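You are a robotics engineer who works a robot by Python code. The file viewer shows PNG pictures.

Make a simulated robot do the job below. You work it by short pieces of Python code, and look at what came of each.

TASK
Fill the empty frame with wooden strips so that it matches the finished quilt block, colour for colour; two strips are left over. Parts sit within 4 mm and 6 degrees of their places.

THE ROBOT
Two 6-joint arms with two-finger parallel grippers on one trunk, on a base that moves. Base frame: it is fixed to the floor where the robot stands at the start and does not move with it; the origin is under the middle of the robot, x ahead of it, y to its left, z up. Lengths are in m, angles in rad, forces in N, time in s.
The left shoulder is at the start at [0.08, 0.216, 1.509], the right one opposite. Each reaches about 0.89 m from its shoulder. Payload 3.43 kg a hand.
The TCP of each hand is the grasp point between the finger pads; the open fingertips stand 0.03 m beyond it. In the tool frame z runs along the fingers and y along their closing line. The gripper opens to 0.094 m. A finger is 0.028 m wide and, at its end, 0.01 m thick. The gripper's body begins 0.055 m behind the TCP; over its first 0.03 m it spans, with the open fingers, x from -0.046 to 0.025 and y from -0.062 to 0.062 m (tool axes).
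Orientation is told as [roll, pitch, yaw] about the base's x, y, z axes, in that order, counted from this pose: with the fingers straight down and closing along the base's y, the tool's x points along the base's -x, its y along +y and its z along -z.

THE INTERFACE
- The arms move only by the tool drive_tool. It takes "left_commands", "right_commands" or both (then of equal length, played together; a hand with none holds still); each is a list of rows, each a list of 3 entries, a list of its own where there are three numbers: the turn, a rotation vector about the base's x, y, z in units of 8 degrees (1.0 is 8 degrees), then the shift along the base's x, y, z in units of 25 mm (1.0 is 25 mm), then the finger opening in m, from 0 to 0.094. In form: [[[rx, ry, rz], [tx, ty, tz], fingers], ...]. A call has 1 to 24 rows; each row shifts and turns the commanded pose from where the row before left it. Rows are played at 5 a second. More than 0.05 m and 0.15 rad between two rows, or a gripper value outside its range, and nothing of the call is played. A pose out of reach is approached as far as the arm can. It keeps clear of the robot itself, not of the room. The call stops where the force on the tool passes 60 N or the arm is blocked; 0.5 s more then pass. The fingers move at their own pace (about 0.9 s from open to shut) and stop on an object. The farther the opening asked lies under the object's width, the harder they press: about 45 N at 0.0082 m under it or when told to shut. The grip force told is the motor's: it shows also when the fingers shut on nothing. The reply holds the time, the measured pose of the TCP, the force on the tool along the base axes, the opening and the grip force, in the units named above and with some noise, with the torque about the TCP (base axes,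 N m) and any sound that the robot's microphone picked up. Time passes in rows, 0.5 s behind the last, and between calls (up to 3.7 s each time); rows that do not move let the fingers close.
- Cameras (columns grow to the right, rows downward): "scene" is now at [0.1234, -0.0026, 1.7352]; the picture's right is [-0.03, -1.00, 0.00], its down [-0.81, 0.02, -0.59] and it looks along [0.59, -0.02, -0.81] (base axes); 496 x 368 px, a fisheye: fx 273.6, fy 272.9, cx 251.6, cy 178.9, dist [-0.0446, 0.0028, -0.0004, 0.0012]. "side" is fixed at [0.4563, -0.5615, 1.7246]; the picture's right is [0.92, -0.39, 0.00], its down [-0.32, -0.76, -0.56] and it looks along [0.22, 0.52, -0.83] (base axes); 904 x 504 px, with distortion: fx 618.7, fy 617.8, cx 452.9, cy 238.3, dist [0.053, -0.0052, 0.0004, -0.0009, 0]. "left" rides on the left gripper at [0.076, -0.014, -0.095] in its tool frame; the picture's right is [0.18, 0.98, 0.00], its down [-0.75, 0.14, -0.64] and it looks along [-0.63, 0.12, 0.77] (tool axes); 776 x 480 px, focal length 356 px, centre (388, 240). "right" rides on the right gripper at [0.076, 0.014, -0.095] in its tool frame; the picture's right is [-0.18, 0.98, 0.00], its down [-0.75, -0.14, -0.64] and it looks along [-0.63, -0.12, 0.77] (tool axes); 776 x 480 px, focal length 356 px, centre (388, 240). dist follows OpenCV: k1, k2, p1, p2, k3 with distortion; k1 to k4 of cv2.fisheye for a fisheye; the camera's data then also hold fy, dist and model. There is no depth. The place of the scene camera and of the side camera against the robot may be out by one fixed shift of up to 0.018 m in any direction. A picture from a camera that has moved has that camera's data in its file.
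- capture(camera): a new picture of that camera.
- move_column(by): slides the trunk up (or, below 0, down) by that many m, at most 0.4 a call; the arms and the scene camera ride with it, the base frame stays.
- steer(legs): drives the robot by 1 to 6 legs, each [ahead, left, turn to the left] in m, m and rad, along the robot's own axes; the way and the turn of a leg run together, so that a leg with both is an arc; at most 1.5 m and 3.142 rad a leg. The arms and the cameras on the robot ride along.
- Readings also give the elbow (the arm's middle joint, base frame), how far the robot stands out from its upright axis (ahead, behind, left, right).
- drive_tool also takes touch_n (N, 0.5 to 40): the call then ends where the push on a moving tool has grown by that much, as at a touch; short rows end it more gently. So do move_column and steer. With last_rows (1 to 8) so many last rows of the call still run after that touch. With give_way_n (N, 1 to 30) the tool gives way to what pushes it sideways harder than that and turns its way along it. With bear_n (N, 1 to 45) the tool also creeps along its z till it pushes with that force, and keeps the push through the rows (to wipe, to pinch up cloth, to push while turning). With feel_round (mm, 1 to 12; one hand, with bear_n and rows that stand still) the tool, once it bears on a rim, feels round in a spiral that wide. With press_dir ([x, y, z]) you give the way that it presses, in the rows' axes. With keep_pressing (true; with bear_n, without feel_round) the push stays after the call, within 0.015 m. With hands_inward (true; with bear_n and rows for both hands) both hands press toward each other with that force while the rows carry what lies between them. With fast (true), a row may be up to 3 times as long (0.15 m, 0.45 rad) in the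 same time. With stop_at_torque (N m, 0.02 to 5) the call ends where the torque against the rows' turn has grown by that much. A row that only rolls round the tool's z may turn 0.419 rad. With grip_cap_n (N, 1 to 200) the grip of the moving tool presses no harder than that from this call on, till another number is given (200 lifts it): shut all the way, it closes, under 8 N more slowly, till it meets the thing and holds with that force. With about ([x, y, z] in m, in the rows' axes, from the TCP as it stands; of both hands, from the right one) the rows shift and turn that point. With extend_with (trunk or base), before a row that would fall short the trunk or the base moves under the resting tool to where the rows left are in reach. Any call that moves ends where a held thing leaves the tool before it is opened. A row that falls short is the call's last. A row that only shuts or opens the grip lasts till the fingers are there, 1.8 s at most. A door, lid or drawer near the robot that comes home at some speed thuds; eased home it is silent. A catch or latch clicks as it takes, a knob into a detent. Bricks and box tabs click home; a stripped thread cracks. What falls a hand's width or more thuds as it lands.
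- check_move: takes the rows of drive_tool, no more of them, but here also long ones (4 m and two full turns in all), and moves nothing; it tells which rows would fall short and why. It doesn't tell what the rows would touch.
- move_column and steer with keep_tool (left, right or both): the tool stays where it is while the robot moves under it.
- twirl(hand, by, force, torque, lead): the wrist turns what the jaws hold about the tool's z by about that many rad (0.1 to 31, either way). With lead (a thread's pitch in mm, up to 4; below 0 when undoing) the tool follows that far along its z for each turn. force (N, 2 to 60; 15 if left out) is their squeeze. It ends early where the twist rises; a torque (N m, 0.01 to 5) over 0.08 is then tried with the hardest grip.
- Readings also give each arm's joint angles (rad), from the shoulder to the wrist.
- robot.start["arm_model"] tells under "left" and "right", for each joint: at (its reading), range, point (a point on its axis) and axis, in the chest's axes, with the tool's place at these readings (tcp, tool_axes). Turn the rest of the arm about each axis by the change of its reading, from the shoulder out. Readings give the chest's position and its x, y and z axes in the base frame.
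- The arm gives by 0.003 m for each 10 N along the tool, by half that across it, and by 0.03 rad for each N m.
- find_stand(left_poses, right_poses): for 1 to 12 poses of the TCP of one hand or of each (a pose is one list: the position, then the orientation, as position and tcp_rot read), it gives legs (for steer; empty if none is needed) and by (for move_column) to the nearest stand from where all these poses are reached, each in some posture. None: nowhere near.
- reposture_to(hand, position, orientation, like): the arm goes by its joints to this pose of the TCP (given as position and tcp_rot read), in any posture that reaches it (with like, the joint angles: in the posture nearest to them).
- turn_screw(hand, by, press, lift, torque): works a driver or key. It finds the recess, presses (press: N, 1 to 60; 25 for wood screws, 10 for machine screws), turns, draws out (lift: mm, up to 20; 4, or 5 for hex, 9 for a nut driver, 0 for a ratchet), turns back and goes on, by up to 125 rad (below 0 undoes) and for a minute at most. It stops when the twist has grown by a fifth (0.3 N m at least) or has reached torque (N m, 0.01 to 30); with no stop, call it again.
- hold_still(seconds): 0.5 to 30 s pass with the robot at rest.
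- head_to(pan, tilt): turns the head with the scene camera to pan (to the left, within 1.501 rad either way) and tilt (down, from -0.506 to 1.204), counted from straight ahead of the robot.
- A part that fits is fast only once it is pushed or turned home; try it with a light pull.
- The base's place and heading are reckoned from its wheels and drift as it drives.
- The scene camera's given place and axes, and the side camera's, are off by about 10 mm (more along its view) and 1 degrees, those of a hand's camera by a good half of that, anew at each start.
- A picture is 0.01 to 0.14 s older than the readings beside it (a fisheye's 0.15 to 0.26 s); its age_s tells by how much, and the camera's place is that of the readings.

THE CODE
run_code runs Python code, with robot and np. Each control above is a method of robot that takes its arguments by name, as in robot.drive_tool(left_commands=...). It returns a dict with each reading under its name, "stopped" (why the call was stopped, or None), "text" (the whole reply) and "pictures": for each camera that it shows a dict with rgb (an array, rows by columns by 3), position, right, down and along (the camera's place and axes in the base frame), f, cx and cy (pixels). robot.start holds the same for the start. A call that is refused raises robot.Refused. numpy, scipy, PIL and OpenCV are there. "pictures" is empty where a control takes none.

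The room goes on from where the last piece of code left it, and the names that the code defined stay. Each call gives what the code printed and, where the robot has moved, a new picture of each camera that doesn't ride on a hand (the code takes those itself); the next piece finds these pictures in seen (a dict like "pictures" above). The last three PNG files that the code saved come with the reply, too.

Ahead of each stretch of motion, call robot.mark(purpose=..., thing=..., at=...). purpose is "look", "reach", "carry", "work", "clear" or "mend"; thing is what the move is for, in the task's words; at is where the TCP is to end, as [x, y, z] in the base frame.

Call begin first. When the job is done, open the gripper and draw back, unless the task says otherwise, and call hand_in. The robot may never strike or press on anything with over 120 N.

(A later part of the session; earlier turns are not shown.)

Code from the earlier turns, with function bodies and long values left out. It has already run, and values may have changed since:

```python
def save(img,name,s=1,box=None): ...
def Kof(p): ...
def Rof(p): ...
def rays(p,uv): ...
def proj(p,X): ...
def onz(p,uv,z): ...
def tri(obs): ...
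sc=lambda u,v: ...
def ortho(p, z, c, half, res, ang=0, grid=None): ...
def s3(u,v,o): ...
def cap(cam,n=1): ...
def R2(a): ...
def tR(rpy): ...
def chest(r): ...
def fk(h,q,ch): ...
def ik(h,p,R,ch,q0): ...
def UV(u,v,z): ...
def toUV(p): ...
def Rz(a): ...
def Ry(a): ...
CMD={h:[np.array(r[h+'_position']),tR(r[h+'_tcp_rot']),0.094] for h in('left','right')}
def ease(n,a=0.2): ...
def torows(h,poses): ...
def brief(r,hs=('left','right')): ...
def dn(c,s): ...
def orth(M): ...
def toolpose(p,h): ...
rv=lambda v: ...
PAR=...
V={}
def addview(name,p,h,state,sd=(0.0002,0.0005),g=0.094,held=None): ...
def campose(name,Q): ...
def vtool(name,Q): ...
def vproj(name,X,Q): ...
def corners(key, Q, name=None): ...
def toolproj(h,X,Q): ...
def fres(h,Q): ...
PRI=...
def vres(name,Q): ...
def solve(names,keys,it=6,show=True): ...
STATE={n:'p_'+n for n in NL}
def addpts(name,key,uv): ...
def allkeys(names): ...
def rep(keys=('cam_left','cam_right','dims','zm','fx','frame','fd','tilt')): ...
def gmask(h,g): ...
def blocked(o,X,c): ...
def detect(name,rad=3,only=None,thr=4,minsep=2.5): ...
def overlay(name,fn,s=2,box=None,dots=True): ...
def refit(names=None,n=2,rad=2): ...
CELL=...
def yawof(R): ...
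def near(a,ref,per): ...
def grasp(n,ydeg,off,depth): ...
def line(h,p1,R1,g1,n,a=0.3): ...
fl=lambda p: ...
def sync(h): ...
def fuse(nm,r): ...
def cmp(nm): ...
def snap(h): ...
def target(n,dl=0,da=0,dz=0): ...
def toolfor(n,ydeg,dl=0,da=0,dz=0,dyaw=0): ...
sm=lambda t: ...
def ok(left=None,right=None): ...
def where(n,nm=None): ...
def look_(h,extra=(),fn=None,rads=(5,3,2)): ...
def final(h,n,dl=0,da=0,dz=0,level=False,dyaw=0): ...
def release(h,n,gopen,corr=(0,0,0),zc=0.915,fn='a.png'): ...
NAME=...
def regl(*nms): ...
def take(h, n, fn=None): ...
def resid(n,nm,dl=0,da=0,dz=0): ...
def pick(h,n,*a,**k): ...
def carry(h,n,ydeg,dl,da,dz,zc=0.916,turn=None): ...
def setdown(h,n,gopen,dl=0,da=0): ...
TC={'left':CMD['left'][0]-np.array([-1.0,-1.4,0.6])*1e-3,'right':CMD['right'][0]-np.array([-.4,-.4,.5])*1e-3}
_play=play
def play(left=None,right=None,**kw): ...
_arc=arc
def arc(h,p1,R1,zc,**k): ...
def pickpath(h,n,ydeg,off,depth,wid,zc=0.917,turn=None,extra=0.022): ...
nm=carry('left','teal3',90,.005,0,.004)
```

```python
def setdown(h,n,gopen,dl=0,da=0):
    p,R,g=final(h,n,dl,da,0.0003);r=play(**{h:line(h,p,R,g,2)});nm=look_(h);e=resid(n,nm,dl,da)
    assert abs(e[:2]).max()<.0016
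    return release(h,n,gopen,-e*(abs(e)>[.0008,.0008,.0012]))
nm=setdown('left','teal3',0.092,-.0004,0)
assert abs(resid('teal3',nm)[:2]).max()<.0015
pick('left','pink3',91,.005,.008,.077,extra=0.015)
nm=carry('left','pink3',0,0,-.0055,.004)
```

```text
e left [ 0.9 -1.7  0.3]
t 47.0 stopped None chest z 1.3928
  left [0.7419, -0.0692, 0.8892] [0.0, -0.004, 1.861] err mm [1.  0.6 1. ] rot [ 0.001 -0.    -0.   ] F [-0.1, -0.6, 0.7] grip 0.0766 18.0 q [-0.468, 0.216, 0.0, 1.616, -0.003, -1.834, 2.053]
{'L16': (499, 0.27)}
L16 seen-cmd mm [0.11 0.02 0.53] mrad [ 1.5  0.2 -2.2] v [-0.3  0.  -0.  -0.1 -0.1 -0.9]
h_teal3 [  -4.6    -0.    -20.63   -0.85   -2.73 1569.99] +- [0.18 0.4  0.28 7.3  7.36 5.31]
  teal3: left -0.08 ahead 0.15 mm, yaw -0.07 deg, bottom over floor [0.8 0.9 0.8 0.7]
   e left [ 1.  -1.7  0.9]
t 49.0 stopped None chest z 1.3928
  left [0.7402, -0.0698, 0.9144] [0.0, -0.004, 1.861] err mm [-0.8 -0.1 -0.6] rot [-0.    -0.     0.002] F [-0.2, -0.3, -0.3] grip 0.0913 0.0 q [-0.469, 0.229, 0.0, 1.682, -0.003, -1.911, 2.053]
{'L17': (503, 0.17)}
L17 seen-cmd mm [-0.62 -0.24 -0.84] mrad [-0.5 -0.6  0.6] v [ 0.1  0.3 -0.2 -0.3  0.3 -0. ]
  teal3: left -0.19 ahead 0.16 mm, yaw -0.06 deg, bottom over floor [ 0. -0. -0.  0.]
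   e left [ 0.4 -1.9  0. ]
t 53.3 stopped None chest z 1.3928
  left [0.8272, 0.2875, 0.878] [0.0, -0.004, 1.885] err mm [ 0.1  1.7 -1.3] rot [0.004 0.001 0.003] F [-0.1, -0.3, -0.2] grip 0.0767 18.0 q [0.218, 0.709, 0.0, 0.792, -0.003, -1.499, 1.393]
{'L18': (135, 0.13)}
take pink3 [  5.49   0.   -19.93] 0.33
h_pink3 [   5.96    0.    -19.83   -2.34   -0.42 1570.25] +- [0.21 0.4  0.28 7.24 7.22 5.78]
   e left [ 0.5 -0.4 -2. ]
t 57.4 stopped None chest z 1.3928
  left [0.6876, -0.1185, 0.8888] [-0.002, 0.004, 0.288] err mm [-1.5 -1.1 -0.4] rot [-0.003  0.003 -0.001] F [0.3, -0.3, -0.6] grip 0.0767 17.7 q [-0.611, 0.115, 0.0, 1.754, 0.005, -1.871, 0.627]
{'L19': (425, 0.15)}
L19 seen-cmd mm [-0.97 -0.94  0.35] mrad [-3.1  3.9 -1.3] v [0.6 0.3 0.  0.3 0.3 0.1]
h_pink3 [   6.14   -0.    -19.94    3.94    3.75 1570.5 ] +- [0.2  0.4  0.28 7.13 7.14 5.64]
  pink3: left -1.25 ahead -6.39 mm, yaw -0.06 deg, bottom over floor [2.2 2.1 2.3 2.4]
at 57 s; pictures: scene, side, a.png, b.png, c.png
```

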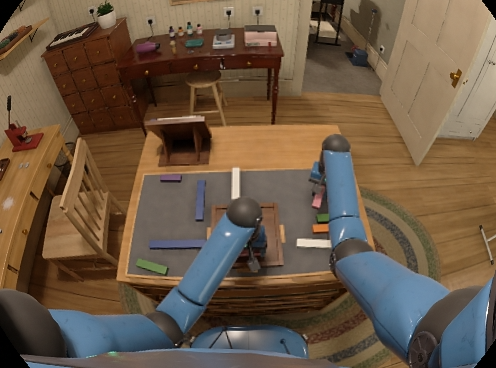

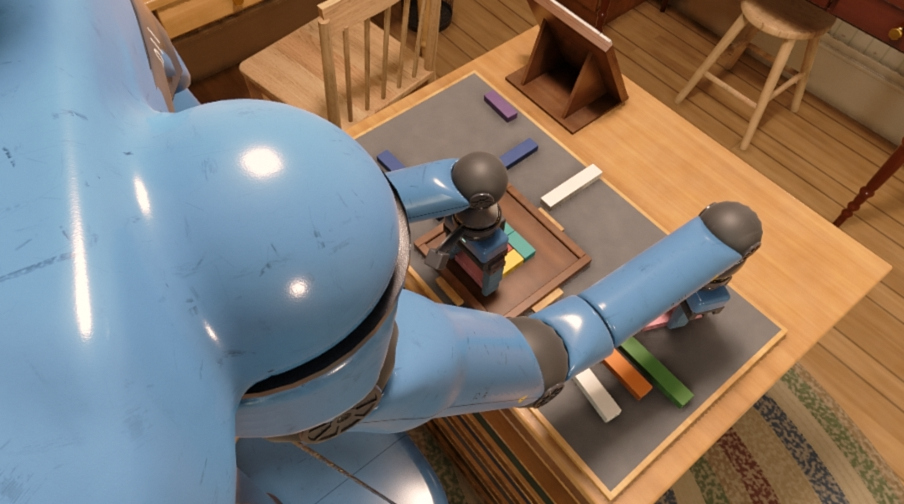

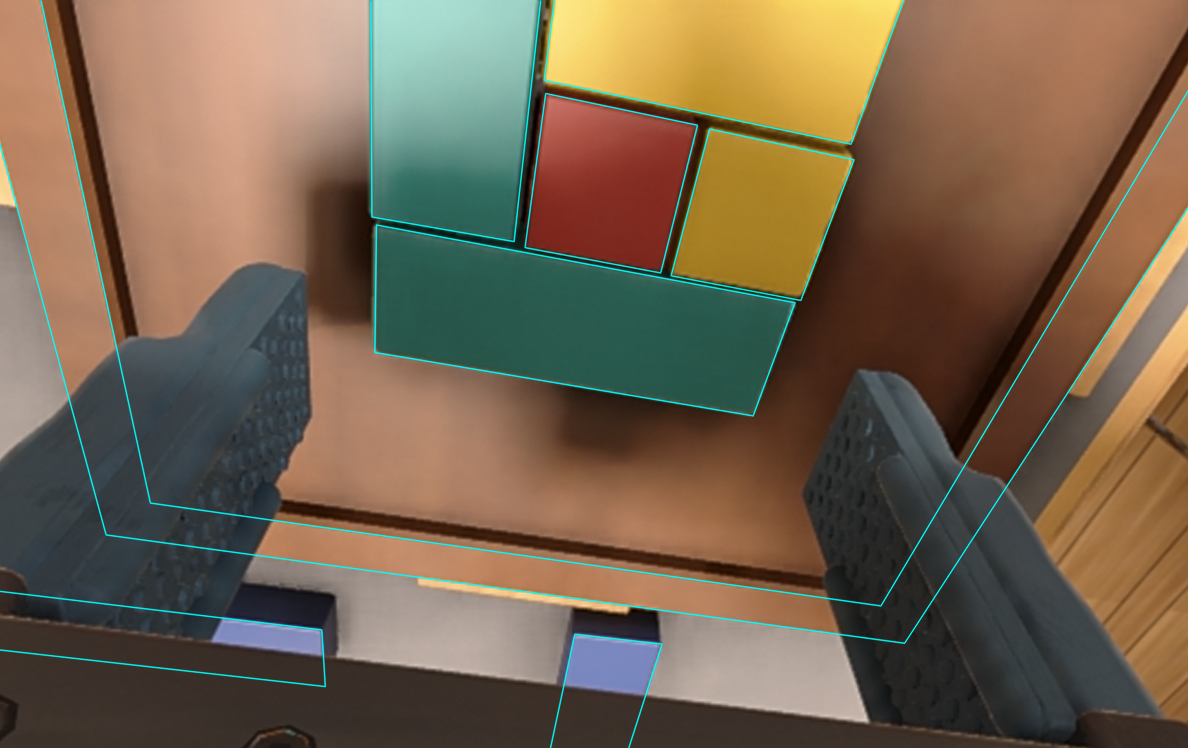

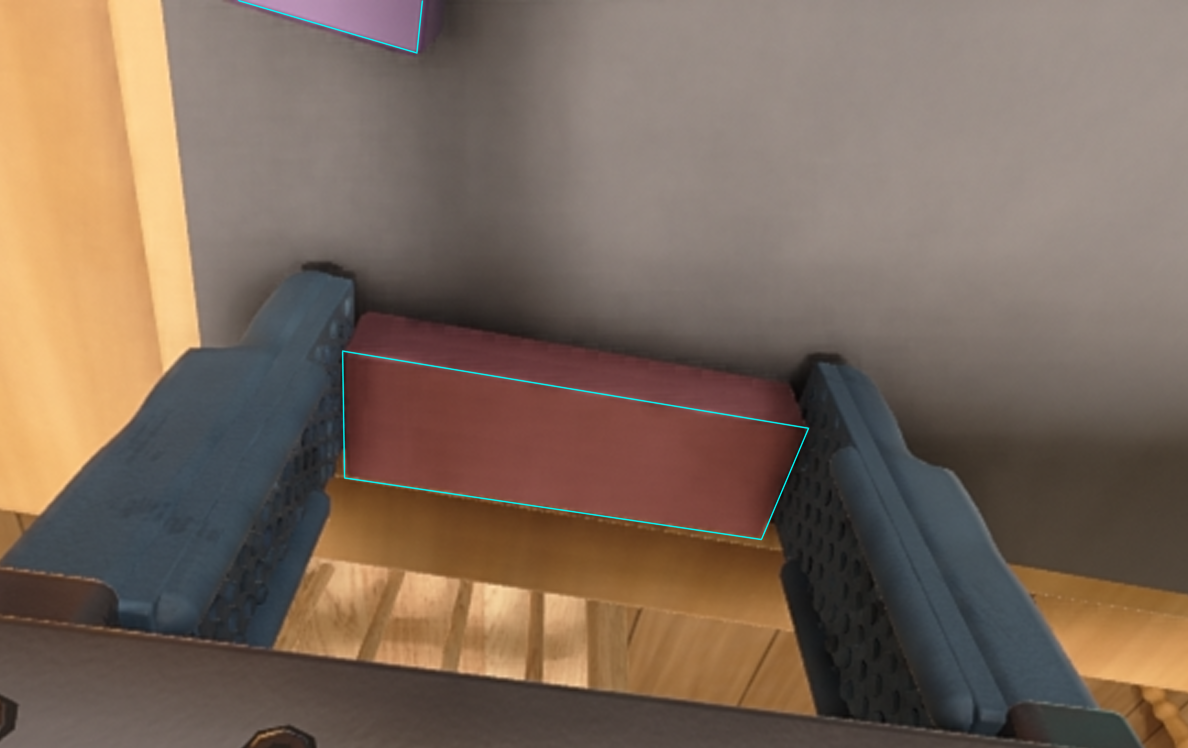

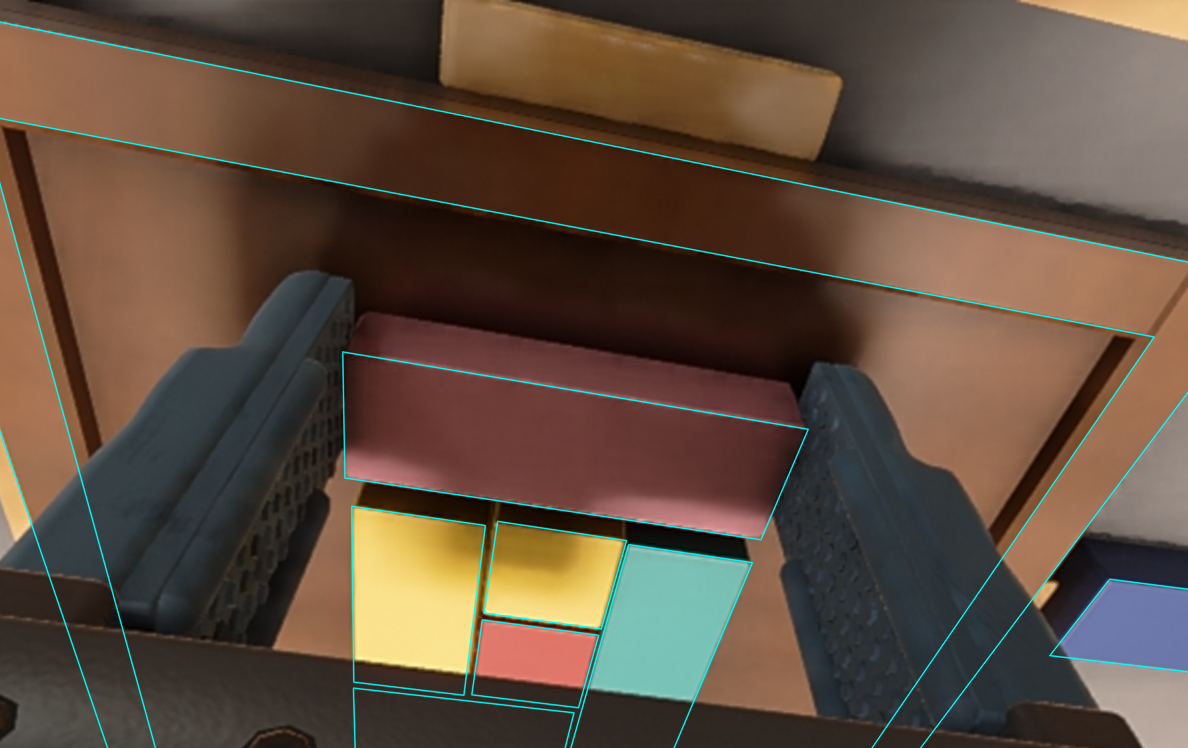

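```python
nm=setdown('left','pink3',0.092,0,.0006)
assert abs(resid('pink3',nm)[:2]).max()<.0015
TC['left']=TC['left']+np.array([0.1,-1.1,-.2])*1e-3
pL=pickpath('left','green4',76,0,.0055,.025)
p,R=toolfor('pink4',0,-.005,0,.0105);pR=[tuple(CMD['right'])]*3+arc('right',p,R,0.918)
ok(pL,pR);print(len(pL),len(pR))
robot.mark(purpose='carry',thing=NAME['pink4'],at=fl(toolfor('pink4',0,dz=.006)[0]))
r=play(pL,pR);b=take('left','green4','b.png');nm=look_('right',fn='c.png')
```

```text
e left [-0.5 -1.4 -1.7]
t 58.4 stopped None chest z 1.3928
  left [0.6947, -0.1147, 0.8882] [-0.002, 0.004, 0.288] err mm [0.3 0.5 0.6] rot [-0.    -0.001 -0.001] F [-0.2, 0.5, -0.2] grip 0.0767 18.8 q [-0.6, 0.129, 0.0, 1.731, 0.005, -1.864, 0.614]
{'L20': (368, 0.2)}
L20 seen-cmd mm [ 0.41 -0.46  0.74] mrad [ 0.   0.1 -0.6] v [-0.5 -0.4 -0.1  0.3 -0.3  0.5]
h_pink3 [   6.18    0.    -19.84   -0.27    3.39 1574.04] +- [0.2  0.4  0.28 7.19 7.18 5.67]
  pink3: left -0.62 ahead 0.81 mm, yaw 0.17 deg, bottom over floor [1.3 1.  1.1 1.4]
   e left [-0.1 -1.8 -0.9]
t 60.5 stopped None chest z 1.3928
  left [0.6943, -0.1151, 0.9151] [-0.002, 0.006, 0.289] err mm [-0.5  0.6  0.1] rot [-0.001  0.001  0.   ] F [0.0, -0.2, 0.6] grip 0.0916 0.0 q [-0.595, 0.143, 0.0, 1.801, 0.005, -1.95, 0.611]
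{'L21': (452, 0.13)}
L21 seen-cmd mm [-0.06  1.57  1.19] mrad [0.1 1.2 0.1] v [ 0.3  0.5  0.8  0.2 -0.1 -0.1]
  pink3: left -0.82 ahead 0.40 mm, yaw 0.06 deg, bottom over floor [-0. -0. -0. -0.]
18 15
   e left [-0.2  0.8  0.4]
   e right [-0.4 -0.4  0.5]
t 65.4 stopped None chest z 1.3928
  left [0.5657, 0.1456, 0.8806] [0.004, -0.005, 1.618] err mm [-0.6 -0.6 -1.6] rot [ 0.005  0.004 -0.002] F [0.2, 0.3, 0.3] grip 0.0246 17.3 q [0.216, -0.192, 0.0, 2.056, -0.005, -1.864, 1.126]
  right [0.7545, -0.1556, 0.9017] [0.0, 0.002, 0.293] err mm [ 1.3  1.8 -0.9] rot [-0.001  0.002  0.   ] F [-0.6, -0.1, -0.7] grip 0.0249 17.9 q [-0.382, 0.15, 0.0, 1.747, 0.0, -1.897, 0.367]
{'L22': (148, 0.23)}
take green4 [ -0.67   0.   -24.02] -0.84
h_green4 [ -0.75   0.33 -23.93  -0.76   2.25   0.61] +- [0.09 0.12 0.25 7.71 4.45 3.15]
{'R12': (667, 0.2)}
R12 seen-cmd mm [ 0.94  0.88 -1.07] mrad [ 0.1 -0.8  0.6] v [ 0.  -0.4  0.2 -0.1 -1.3  0.8]
h_pink4 [ -0.43  -0.14 -24.2    0.25   4.43  -1.67] +- [0.1  0.14 0.26 7.74 4.25 3.36]
  pink4: left -4.75 ahead 0.61 mm, yaw 0.14 deg, bottom over floor [10.2  9.8  9.8 10.2]
at 65 s; pictures: scene, side, a.png, b.png, c.png
```

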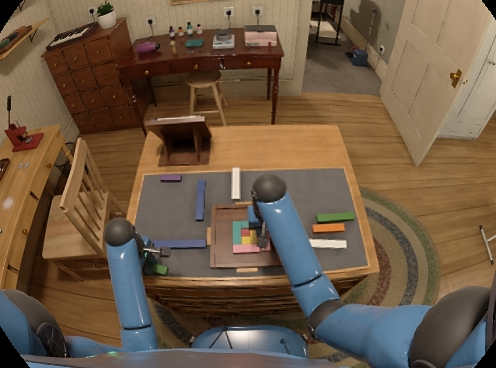

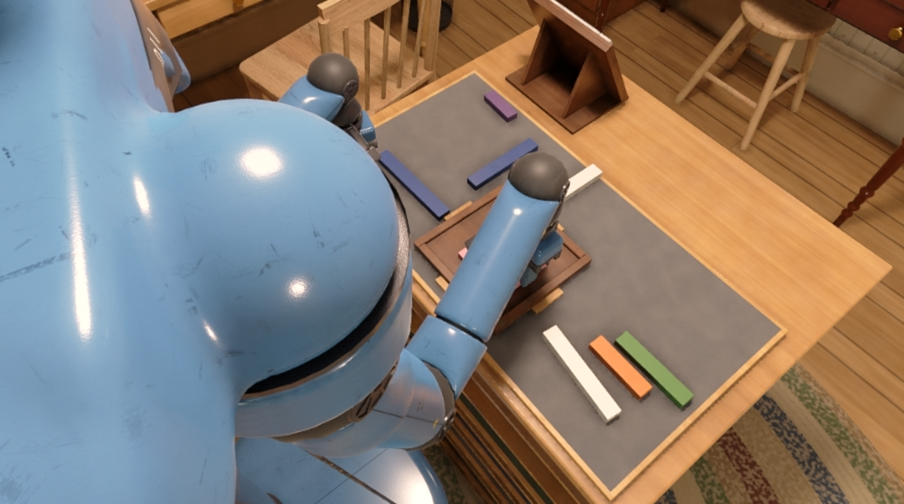

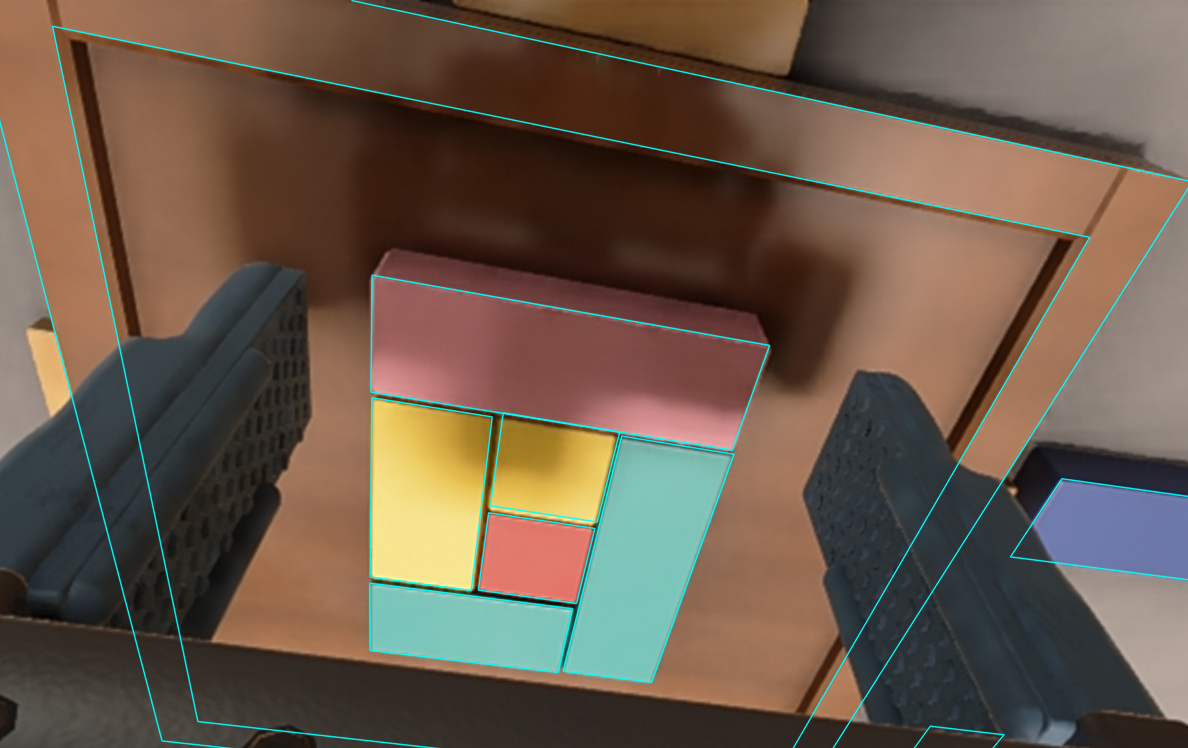

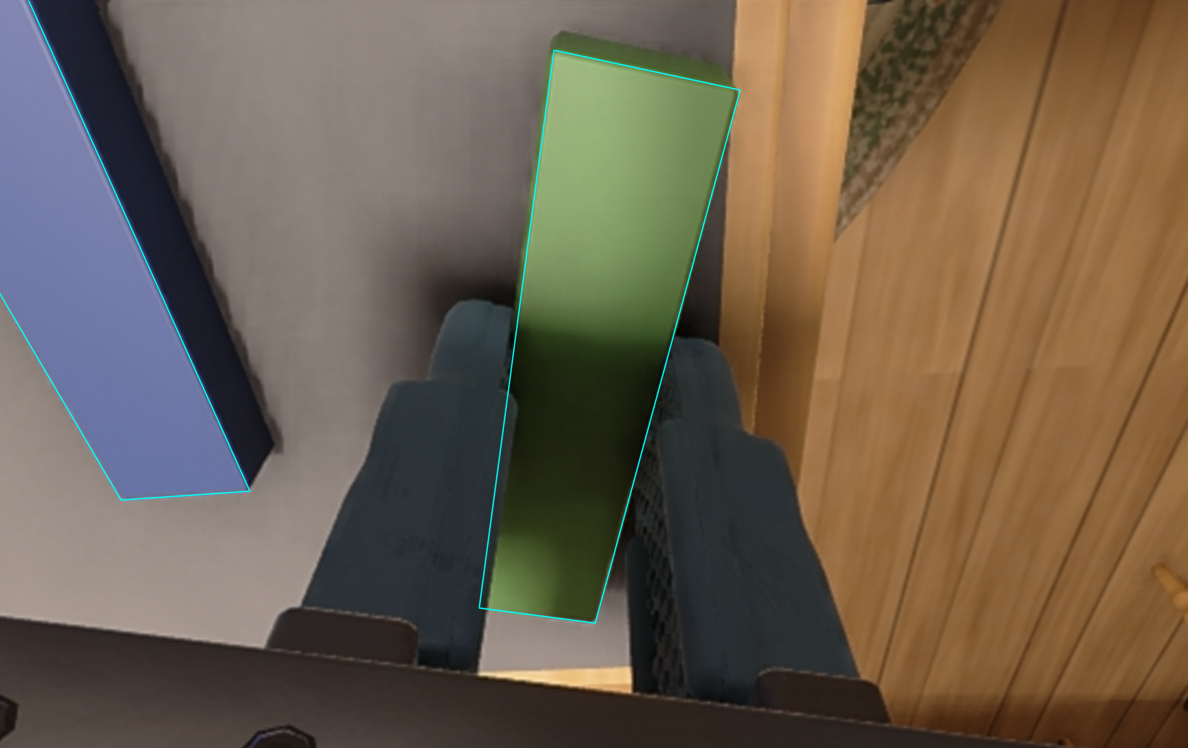

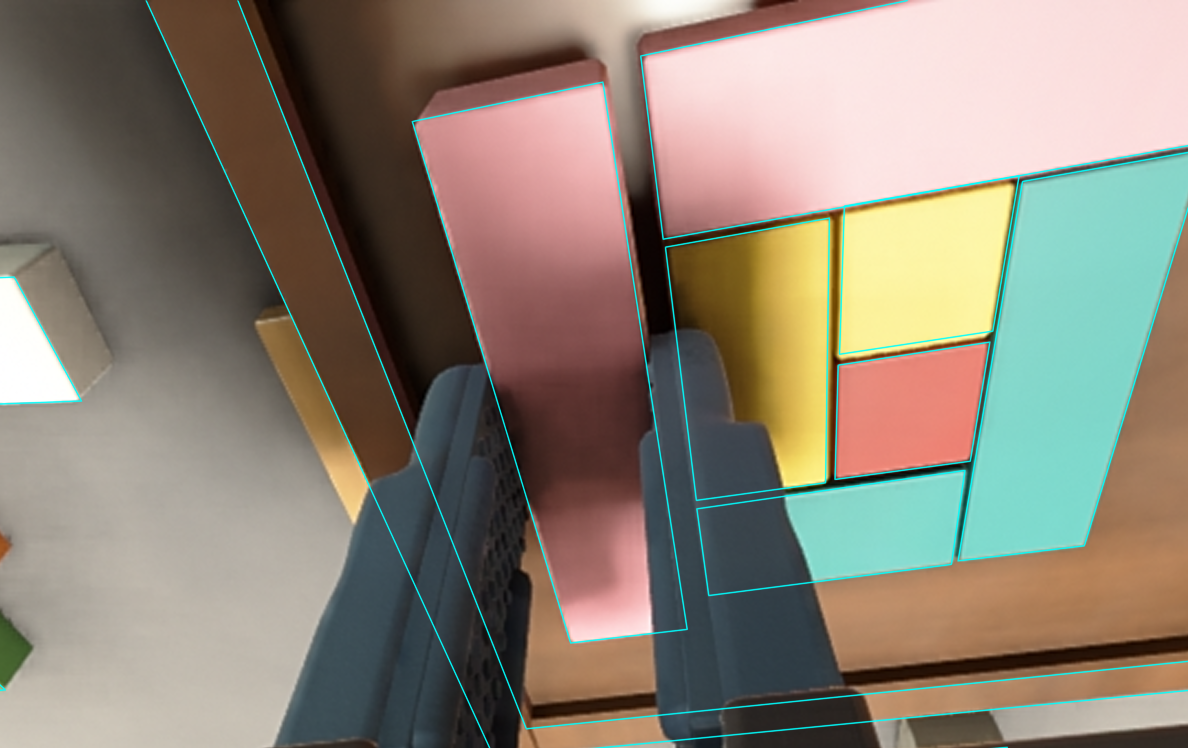

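```python
KN=[1]
def rekey(n,views):
    old=STATE[n];KN[0]+=1;new='f_%s_%d'%(n,KN[0]);PAR[new]=PAR[old].copy();PRI[new]=(PAR[old].copy(),np.array([.001,.001,.02]));STATE[n]=new
    for v in views: V[v]['state'][n]=new
    return new
rekey('yel1',['L20','L21','R12']);refit(['L20','L21'],1,3);regl(nm)
def status():
    for n in CELL:
        if STATE[n][0]=='f': where(n)
status()
def lower(h,n,dl=0,da=0,clr=0.001,rows=2,**kw):
    dz=0.03+PAR['h_'+n][2]+clr
    p,R,g=final(h,n,dl,da,dz);r=play(**{h:line(h,p,R,g,rows)},**kw);nm=look_(h,fn='c.png');e=resid(n,nm,dl,da,dz);print('resid',e*1e3);return e
e=lower('right','pink4',0,0)
assert abs(e).max()<.0011
nm=release('right','pink4',0.04)
```

```text
{'S0': (792, 0.07), 'L0': (373, 0.13), 'L1': (403, 0.12), 'L2': (197, 0.15), 'R2': (494, 0.11), 'L3': (610, 0.1), 'R3': (332, 0.14), 'L4': (386, 0.15), 'R4': (187, 0.24), 'L6': (246, 0.19), 'R6': (67, 0.2), 'R7': (421, 0.12), 'R8': (376, 0.15), 'R9': (555, 0.16), 'R10': (174, 0.28), 'L7': (238, 0.12), 'R11': (155, 0.17), 'L8': (288, 0.11), 'L9': (279, 0.13), 'L10': (314, 0.19), 'L11': (418, 0.23), 'L12': (377, 0.15), 'L13': (507, 0.2), 'L14': (240, 0.19), 'L15': (469, 0.15), 'L16': (499, 0.22), 'L17': (503, 0.16), 'L18': (135, 0.12), 'L19': (425, 0.12), 'L20': (377, 0.16), 'L21': (475, 0.15), 'L22': (148, 0.22), 'R12': (667, 0.16)}
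{'S0': (792, 0.07), 'L0': (373, 0.13), 'L1': (403, 0.12), 'L2': (197, 0.15), 'R2': (494, 0.11), 'L3': (610, 0.1), 'R3': (332, 0.14), 'L4': (386, 0.15), 'R4': (187, 0.24), 'L6': (246, 0.19), 'R6': (67, 0.2), 'R7': (421, 0.12), 'R8': (376, 0.15), 'R9': (555, 0.16), 'R10': (174, 0.27), 'L7': (238, 0.12), 'R11': (155, 0.17), 'L8': (288, 0.11), 'L9': (279, 0.13), 'L10': (314, 0.19), 'L11': (418, 0.23), 'L12': (377, 0.14), 'L13': (507, 0.2), 'L14': (240, 0.19), 'L15': (469, 0.14), 'L16': (499, 0.22), 'L17': (503, 0.16), 'L18': (135, 0.12), 'L19': (425, 0.12), 'L20': (377, 0.16), 'L21': (475, 0.16), 'L22': (148, 0.22), 'R12': (745, 0.15)}
cam_left [ -7.41   4.14   2.95 -10.91   4.15   0.68  -0.1 ] +- [0.2  0.14 0.25 0.64 0.58 0.61 1.18]
cam_right [-3.49  1.18  9.6  11.66  5.34  6.42 -0.78] +- [0.28 0.18 0.3  0.89 0.77 0.73 1.48]
dims [24.8  15.01 26.  ] +- [0.03 0.06 0.03]
zm [841.83] +- [0.25]
fx [13.46  0.9   0.  ] +- [0.13 0.15 0.33]
frame [749.46 -98.91 289.21] +- [0.15 0.14 0.75]
fd [ 92.81 105.29  10.05  16.57] +- [0.07 0.08 0.07 0.08]
tilt [0.11 0.1 ] +- [0.26 0.25]
  pink4: left -4.75 ahead 0.49 mm, yaw 0.03 deg, bottom over floor [10.6  9.9 10.  10.7]
  yel1: left -0.16 ahead 0.17 mm, yaw 0.17 deg, bottom over floor [0. 0. 0. 0.]
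  yel2: left -0.47 ahead 0.63 mm, yaw 0.02 deg, bottom over floor [0.1 0.  0.  0. ]
  teal2: left -0.35 ahead 1.07 mm, yaw 0.48 deg, bottom over floor [0.1 0.1 0.1 0. ]
  teal3: left -0.34 ahead 0.30 mm, yaw 0.16 deg, bottom over floor [0.1 0.  0.  0.1]
  pink3: left -0.86 ahead 0.47 mm, yaw -0.07 deg, bottom over floor [0. 0. 0. 0.]
   e right [ 0.6  0.4 -0.6]
t 66.2 stopped None chest z 1.3928
  right [0.7524, -0.1516, 0.8986] [0.0, 0.002, 0.293] err mm [0.1 0.6 0.8] rot [-0.001  0.003  0.001] F [-0.1, 0.4, -1.4] grip 0.0249 18.1 q [-0.394, 0.15, 0.0, 1.737, 0.0, -1.887, 0.377]
{'R13': (738, 0.15)}
R13 seen-cmd mm [-0.17 -0.54  0.26] mrad [-0.6  0.2  0.1] v [-0.4 -0.9  0.2  0.2 -1.5  0.4]
h_pink4 [ -0.49  -0.12 -24.28   0.44   6.81  -1.92] +- [0.1  0.14 0.26 7.74 4.23 3.36]
  pink4: left -0.50 ahead -0.41 mm, yaw 0.07 deg, bottom over floor [7.3 6.6 6.6 7.3]
resid [-0.4974 -0.414   0.2592]
   e right [ 0.4 -0.1 -0.4]
t 68.1 stopped None chest z 1.3928
  right [0.7512, -0.1515, 0.9159] [0.001, -0.01, 0.29] err mm [-0.9  1.3  0.9] rot [ 0.004 -0.009 -0.002] F [0.0, 0.1, -0.3] grip 0.0396 0.1 q [-0.396, 0.154, 0.0, 1.787, -0.003, -1.932, 0.379]
{'R14': (787, 0.17)}
R14 seen-cmd mm [-0.69 -0.04  0.11] mrad [ 3.2 -9.3 -0.7] v [-0.1 -0.9 -0.3 -0.4 -1.   1.6]
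  pink4: left -1.03 ahead 0.11 mm, yaw 0.32 deg, bottom over floor [0.  0.1 0.1 0. ]
at 68 s; pictures: scene, side, c.png, a.png
```

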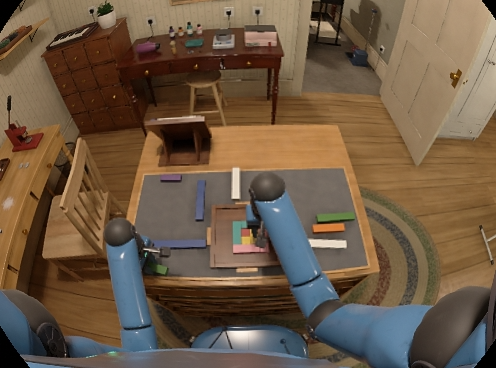

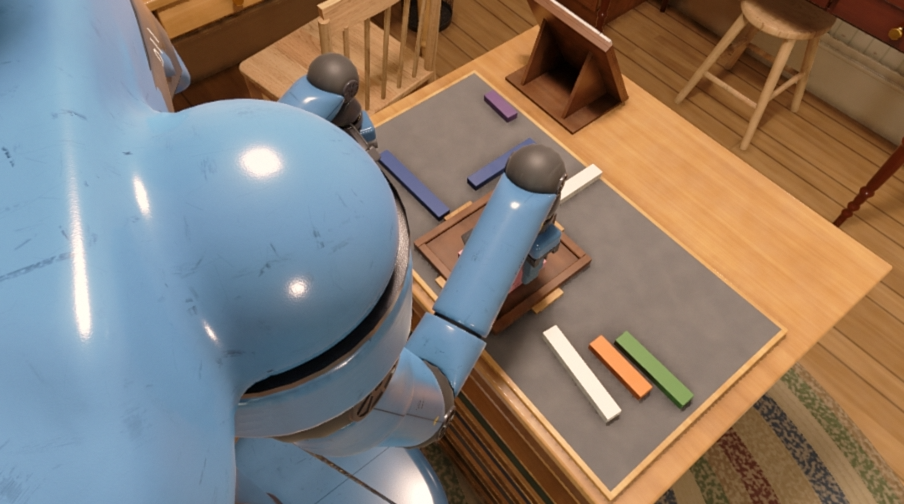

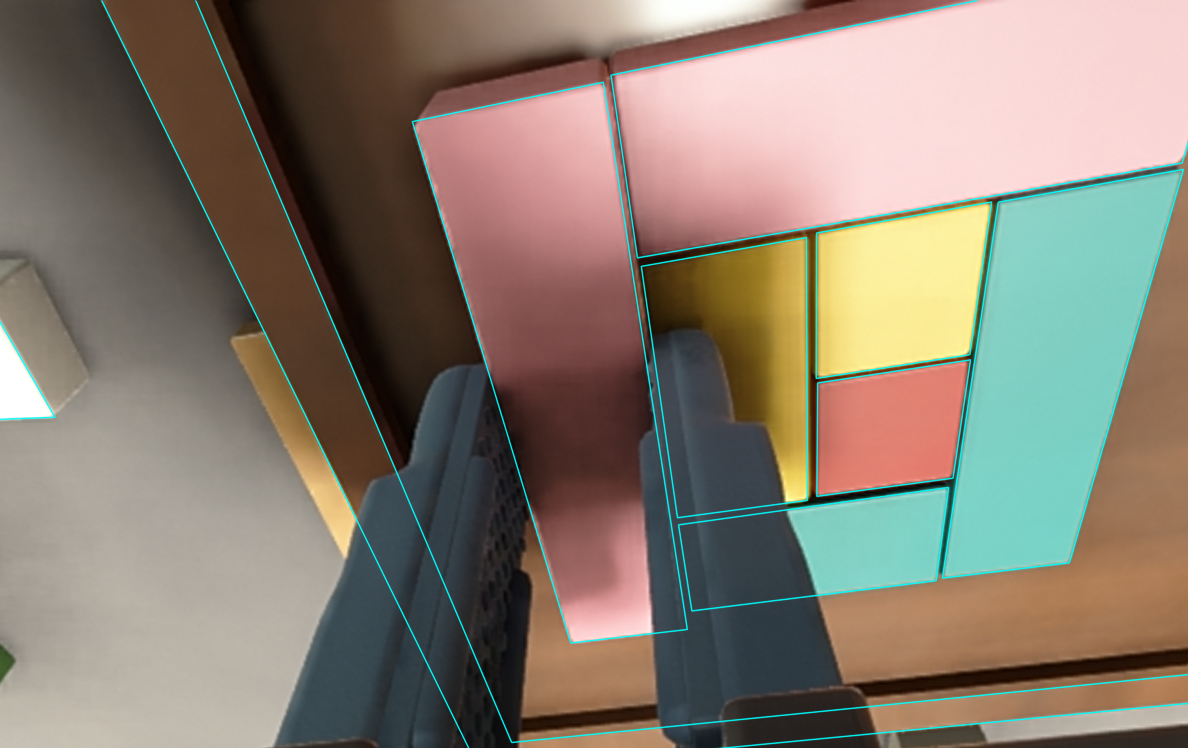

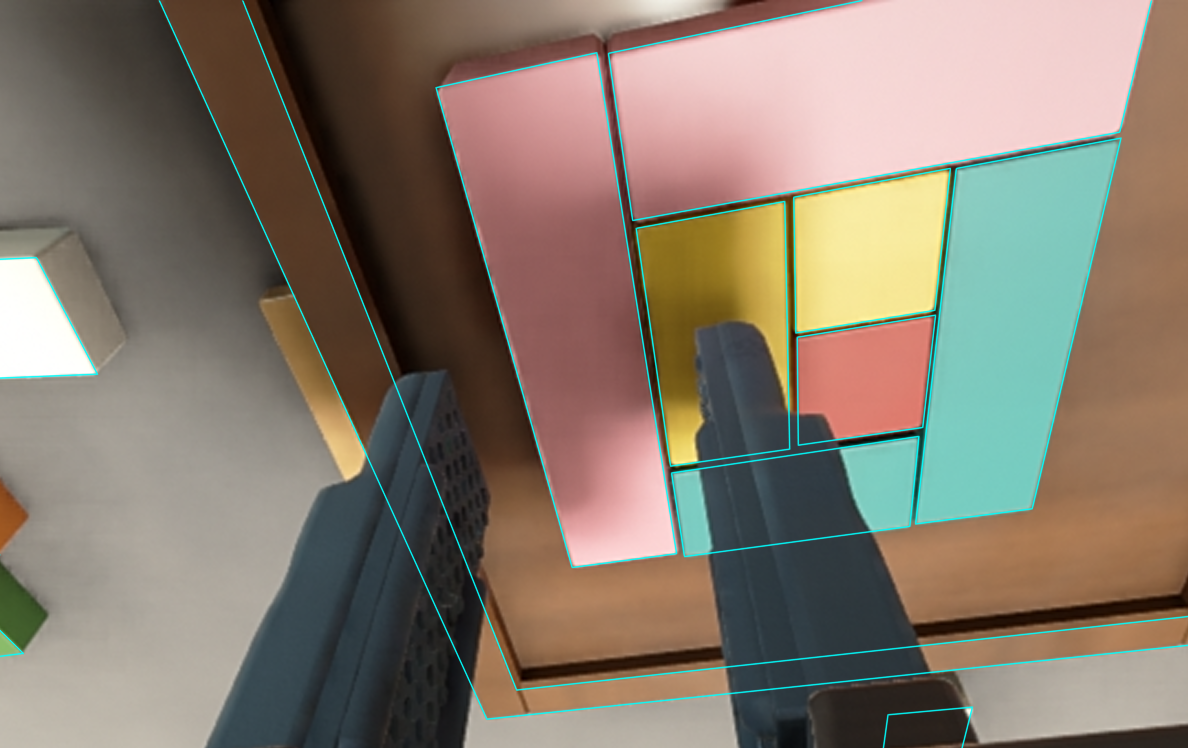

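```python
pick('right','green5',90,.039,.0055,.022,extra=0.024)
nm=carry('right','green5',0,.006,0,.012,zc=0.925)
```

```text
e right [-0.3 -0.2 -0.3]
t 73.2 stopped None chest z 1.3928
  right [0.8835, -0.4051, 0.8811] [-0.003, 0.011, 1.864] err mm [-0.1 -0.4  0. ] rot [-0.01  -0.006  0.003] F [0.3, 0.6, 0.6] grip 0.0242 36.0 q [0.278, 0.26, 0.0, 1.536, -0.009, -1.791, -1.868]
{'R15': (152, 0.11)}
take green5 [ 40.19   0.   -24.4 ] -1.44
h_green5 [ 40.6    0.25 -24.42   0.7   -0.11   0.01] +- [0.23 0.15 0.29 7.77 6.83 3.61]
   e right [-1.1 -1.3  0.3]
t 77.4 stopped None chest z 1.3928
  right [0.6945, -0.0547, 0.9038] [-0.002, -0.003, 0.29] err mm [1.5 1.7 0.2] rot [-0.001 -0.003  0.001] F [0.0, 0.4, 0.0] grip 0.0242 35.6 q [-0.658, 0.234, 0.0, 1.641, -0.003, -1.874, 0.641]
{'R16': (627, 0.17)}
R16 seen-cmd mm [ 1.21  1.42 -0.24] mrad [-2.5 -3.6  2.7] v [-0.2  0.   0.  -0.9  0.5  1.3]
h_green5 [ 40.5    0.06 -24.41   0.7   -3.86  -2.49] +- [0.23 0.15 0.29 7.72 6.78 3.36]
  green5: left 5.87 ahead 0.24 mm, yaw 0.01 deg, bottom over floor [11.8 12.7 12.6 11.7]
at 77 s; pictures: scene, side, b.png, c.png
```

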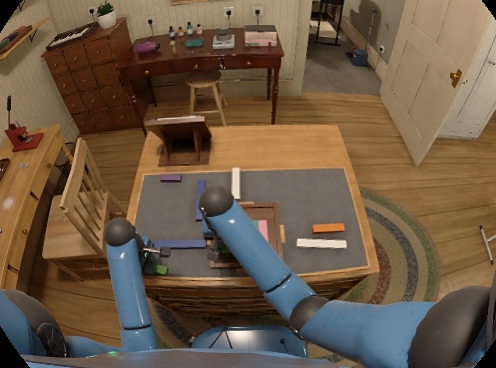

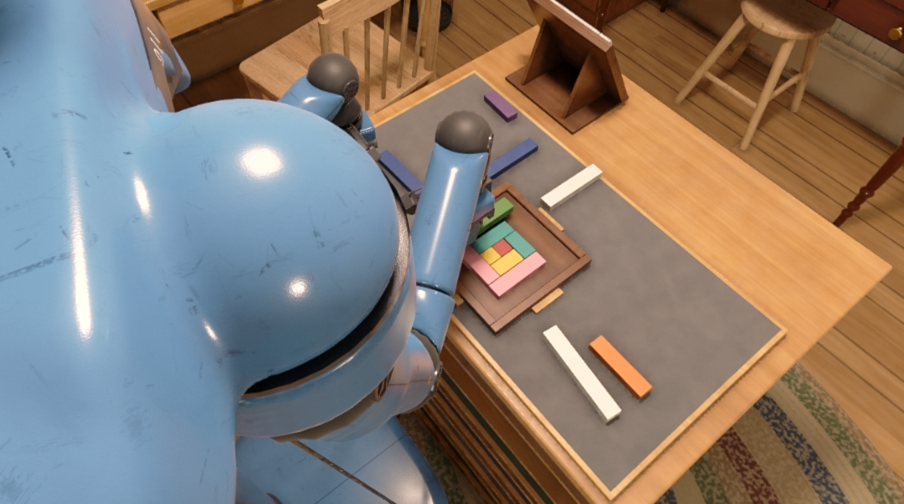

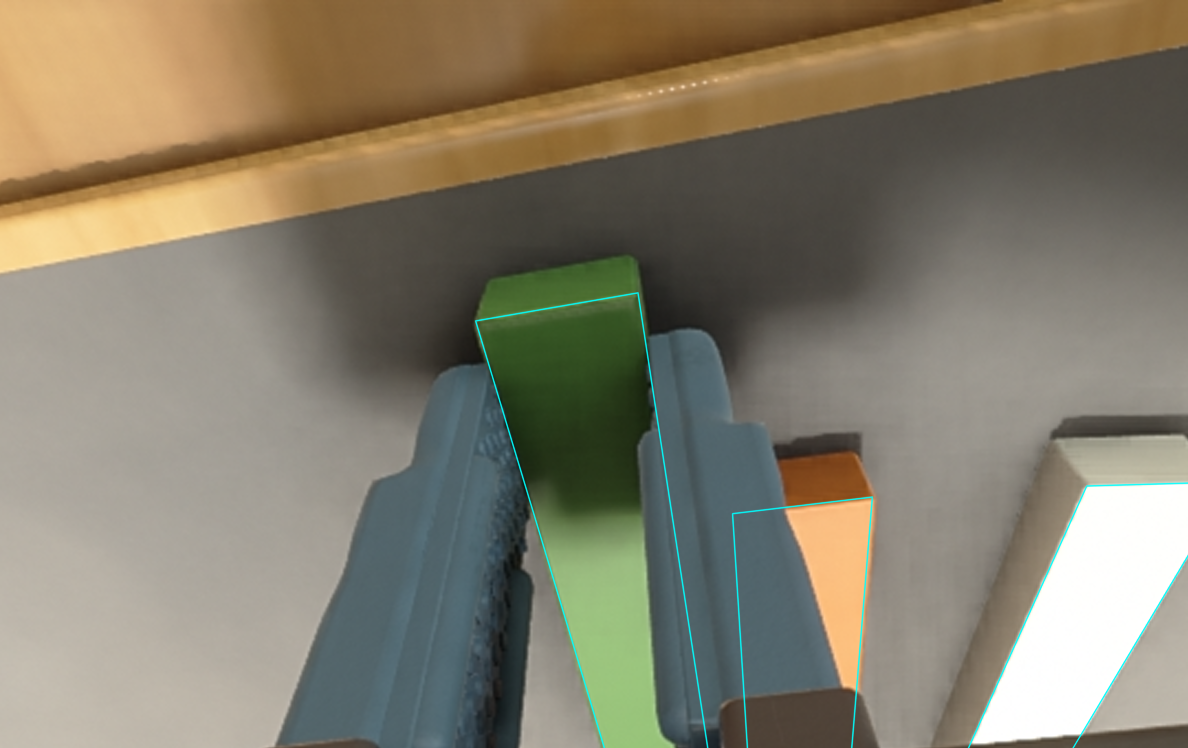

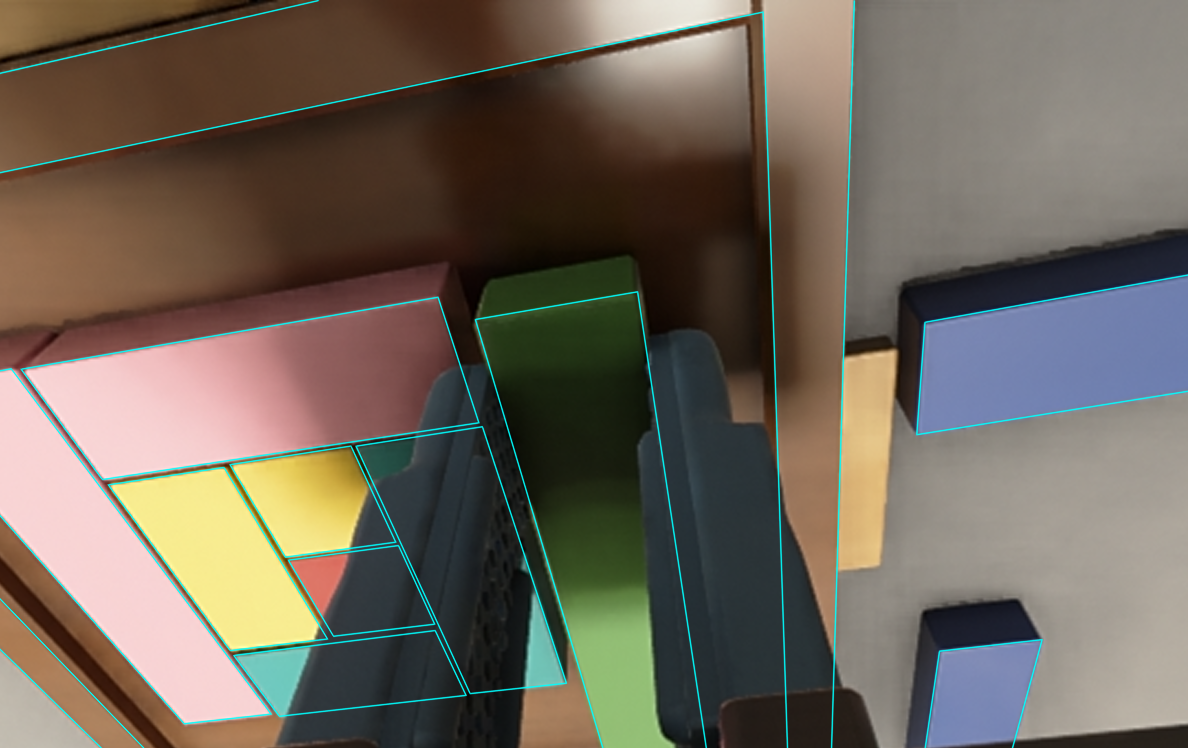

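```python
e=lower('right','green5',-.0008,.0002,clr=.0008)
assert abs(e).max()<.0011
nm=release('right','green5',0.04)
```

```text
e right [0.1 0.1 0.1]
t 78.3 stopped None chest z 1.3928
  right [0.6962, -0.0613, 0.8984] [-0.002, -0.003, 0.29] err mm [0.  0.1 0.9] rot [ 0.001  0.    -0.002] F [-0.2, 0.5, -0.4] grip 0.0242 36.1 q [-0.648, 0.218, 0.0, 1.644, -0.003, -1.862, 0.628]
{'R17': (596, 0.16)}
R17 seen-cmd mm [-0.87  0.14  0.8 ] mrad [0.2 1.3 0.6] v [-0.6 -0.6 -0.  -0.9  0.6  1.7]
h_green5 [ 40.49  -0.07 -24.39  -0.02  -3.11   0.39] +- [0.23 0.18 0.29 7.81 6.87 5.14]
  green5: left -0.55 ahead -0.55 mm, yaw 0.20 deg, bottom over floor [6.9 7.5 7.4 6.8]
resid [ 0.2511 -0.7535  0.7592]
   e right [-0.7  0.3  0.9]
t 80.3 stopped None chest z 1.3928
  right [0.6954, -0.0615, 0.9156] [-0.002, -0.001, 0.284] err mm [ 0.1 -0.2  0.6] rot [ 0.001  0.001 -0.008] F [-0.4, -1.0, 0.8] grip 0.0403 0.1 q [-0.644, 0.227, 0.0, 1.688, -0.003, -1.915, 0.635]
{'R18': (661, 0.16)}
R18 seen-cmd mm [ 0.73 -0.71  0.5 ] mrad [ 0.  -0.4 -8.1] v [-0.  -0.1  0.9 -0.1  0.6  0.2]
  green5: left 0.55 ahead -0.21 mm, yaw 1.35 deg, bottom over floor [0.  0.1 0.1 0. ]
at 80 s; pictures: scene, side, c.png, a.png
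```

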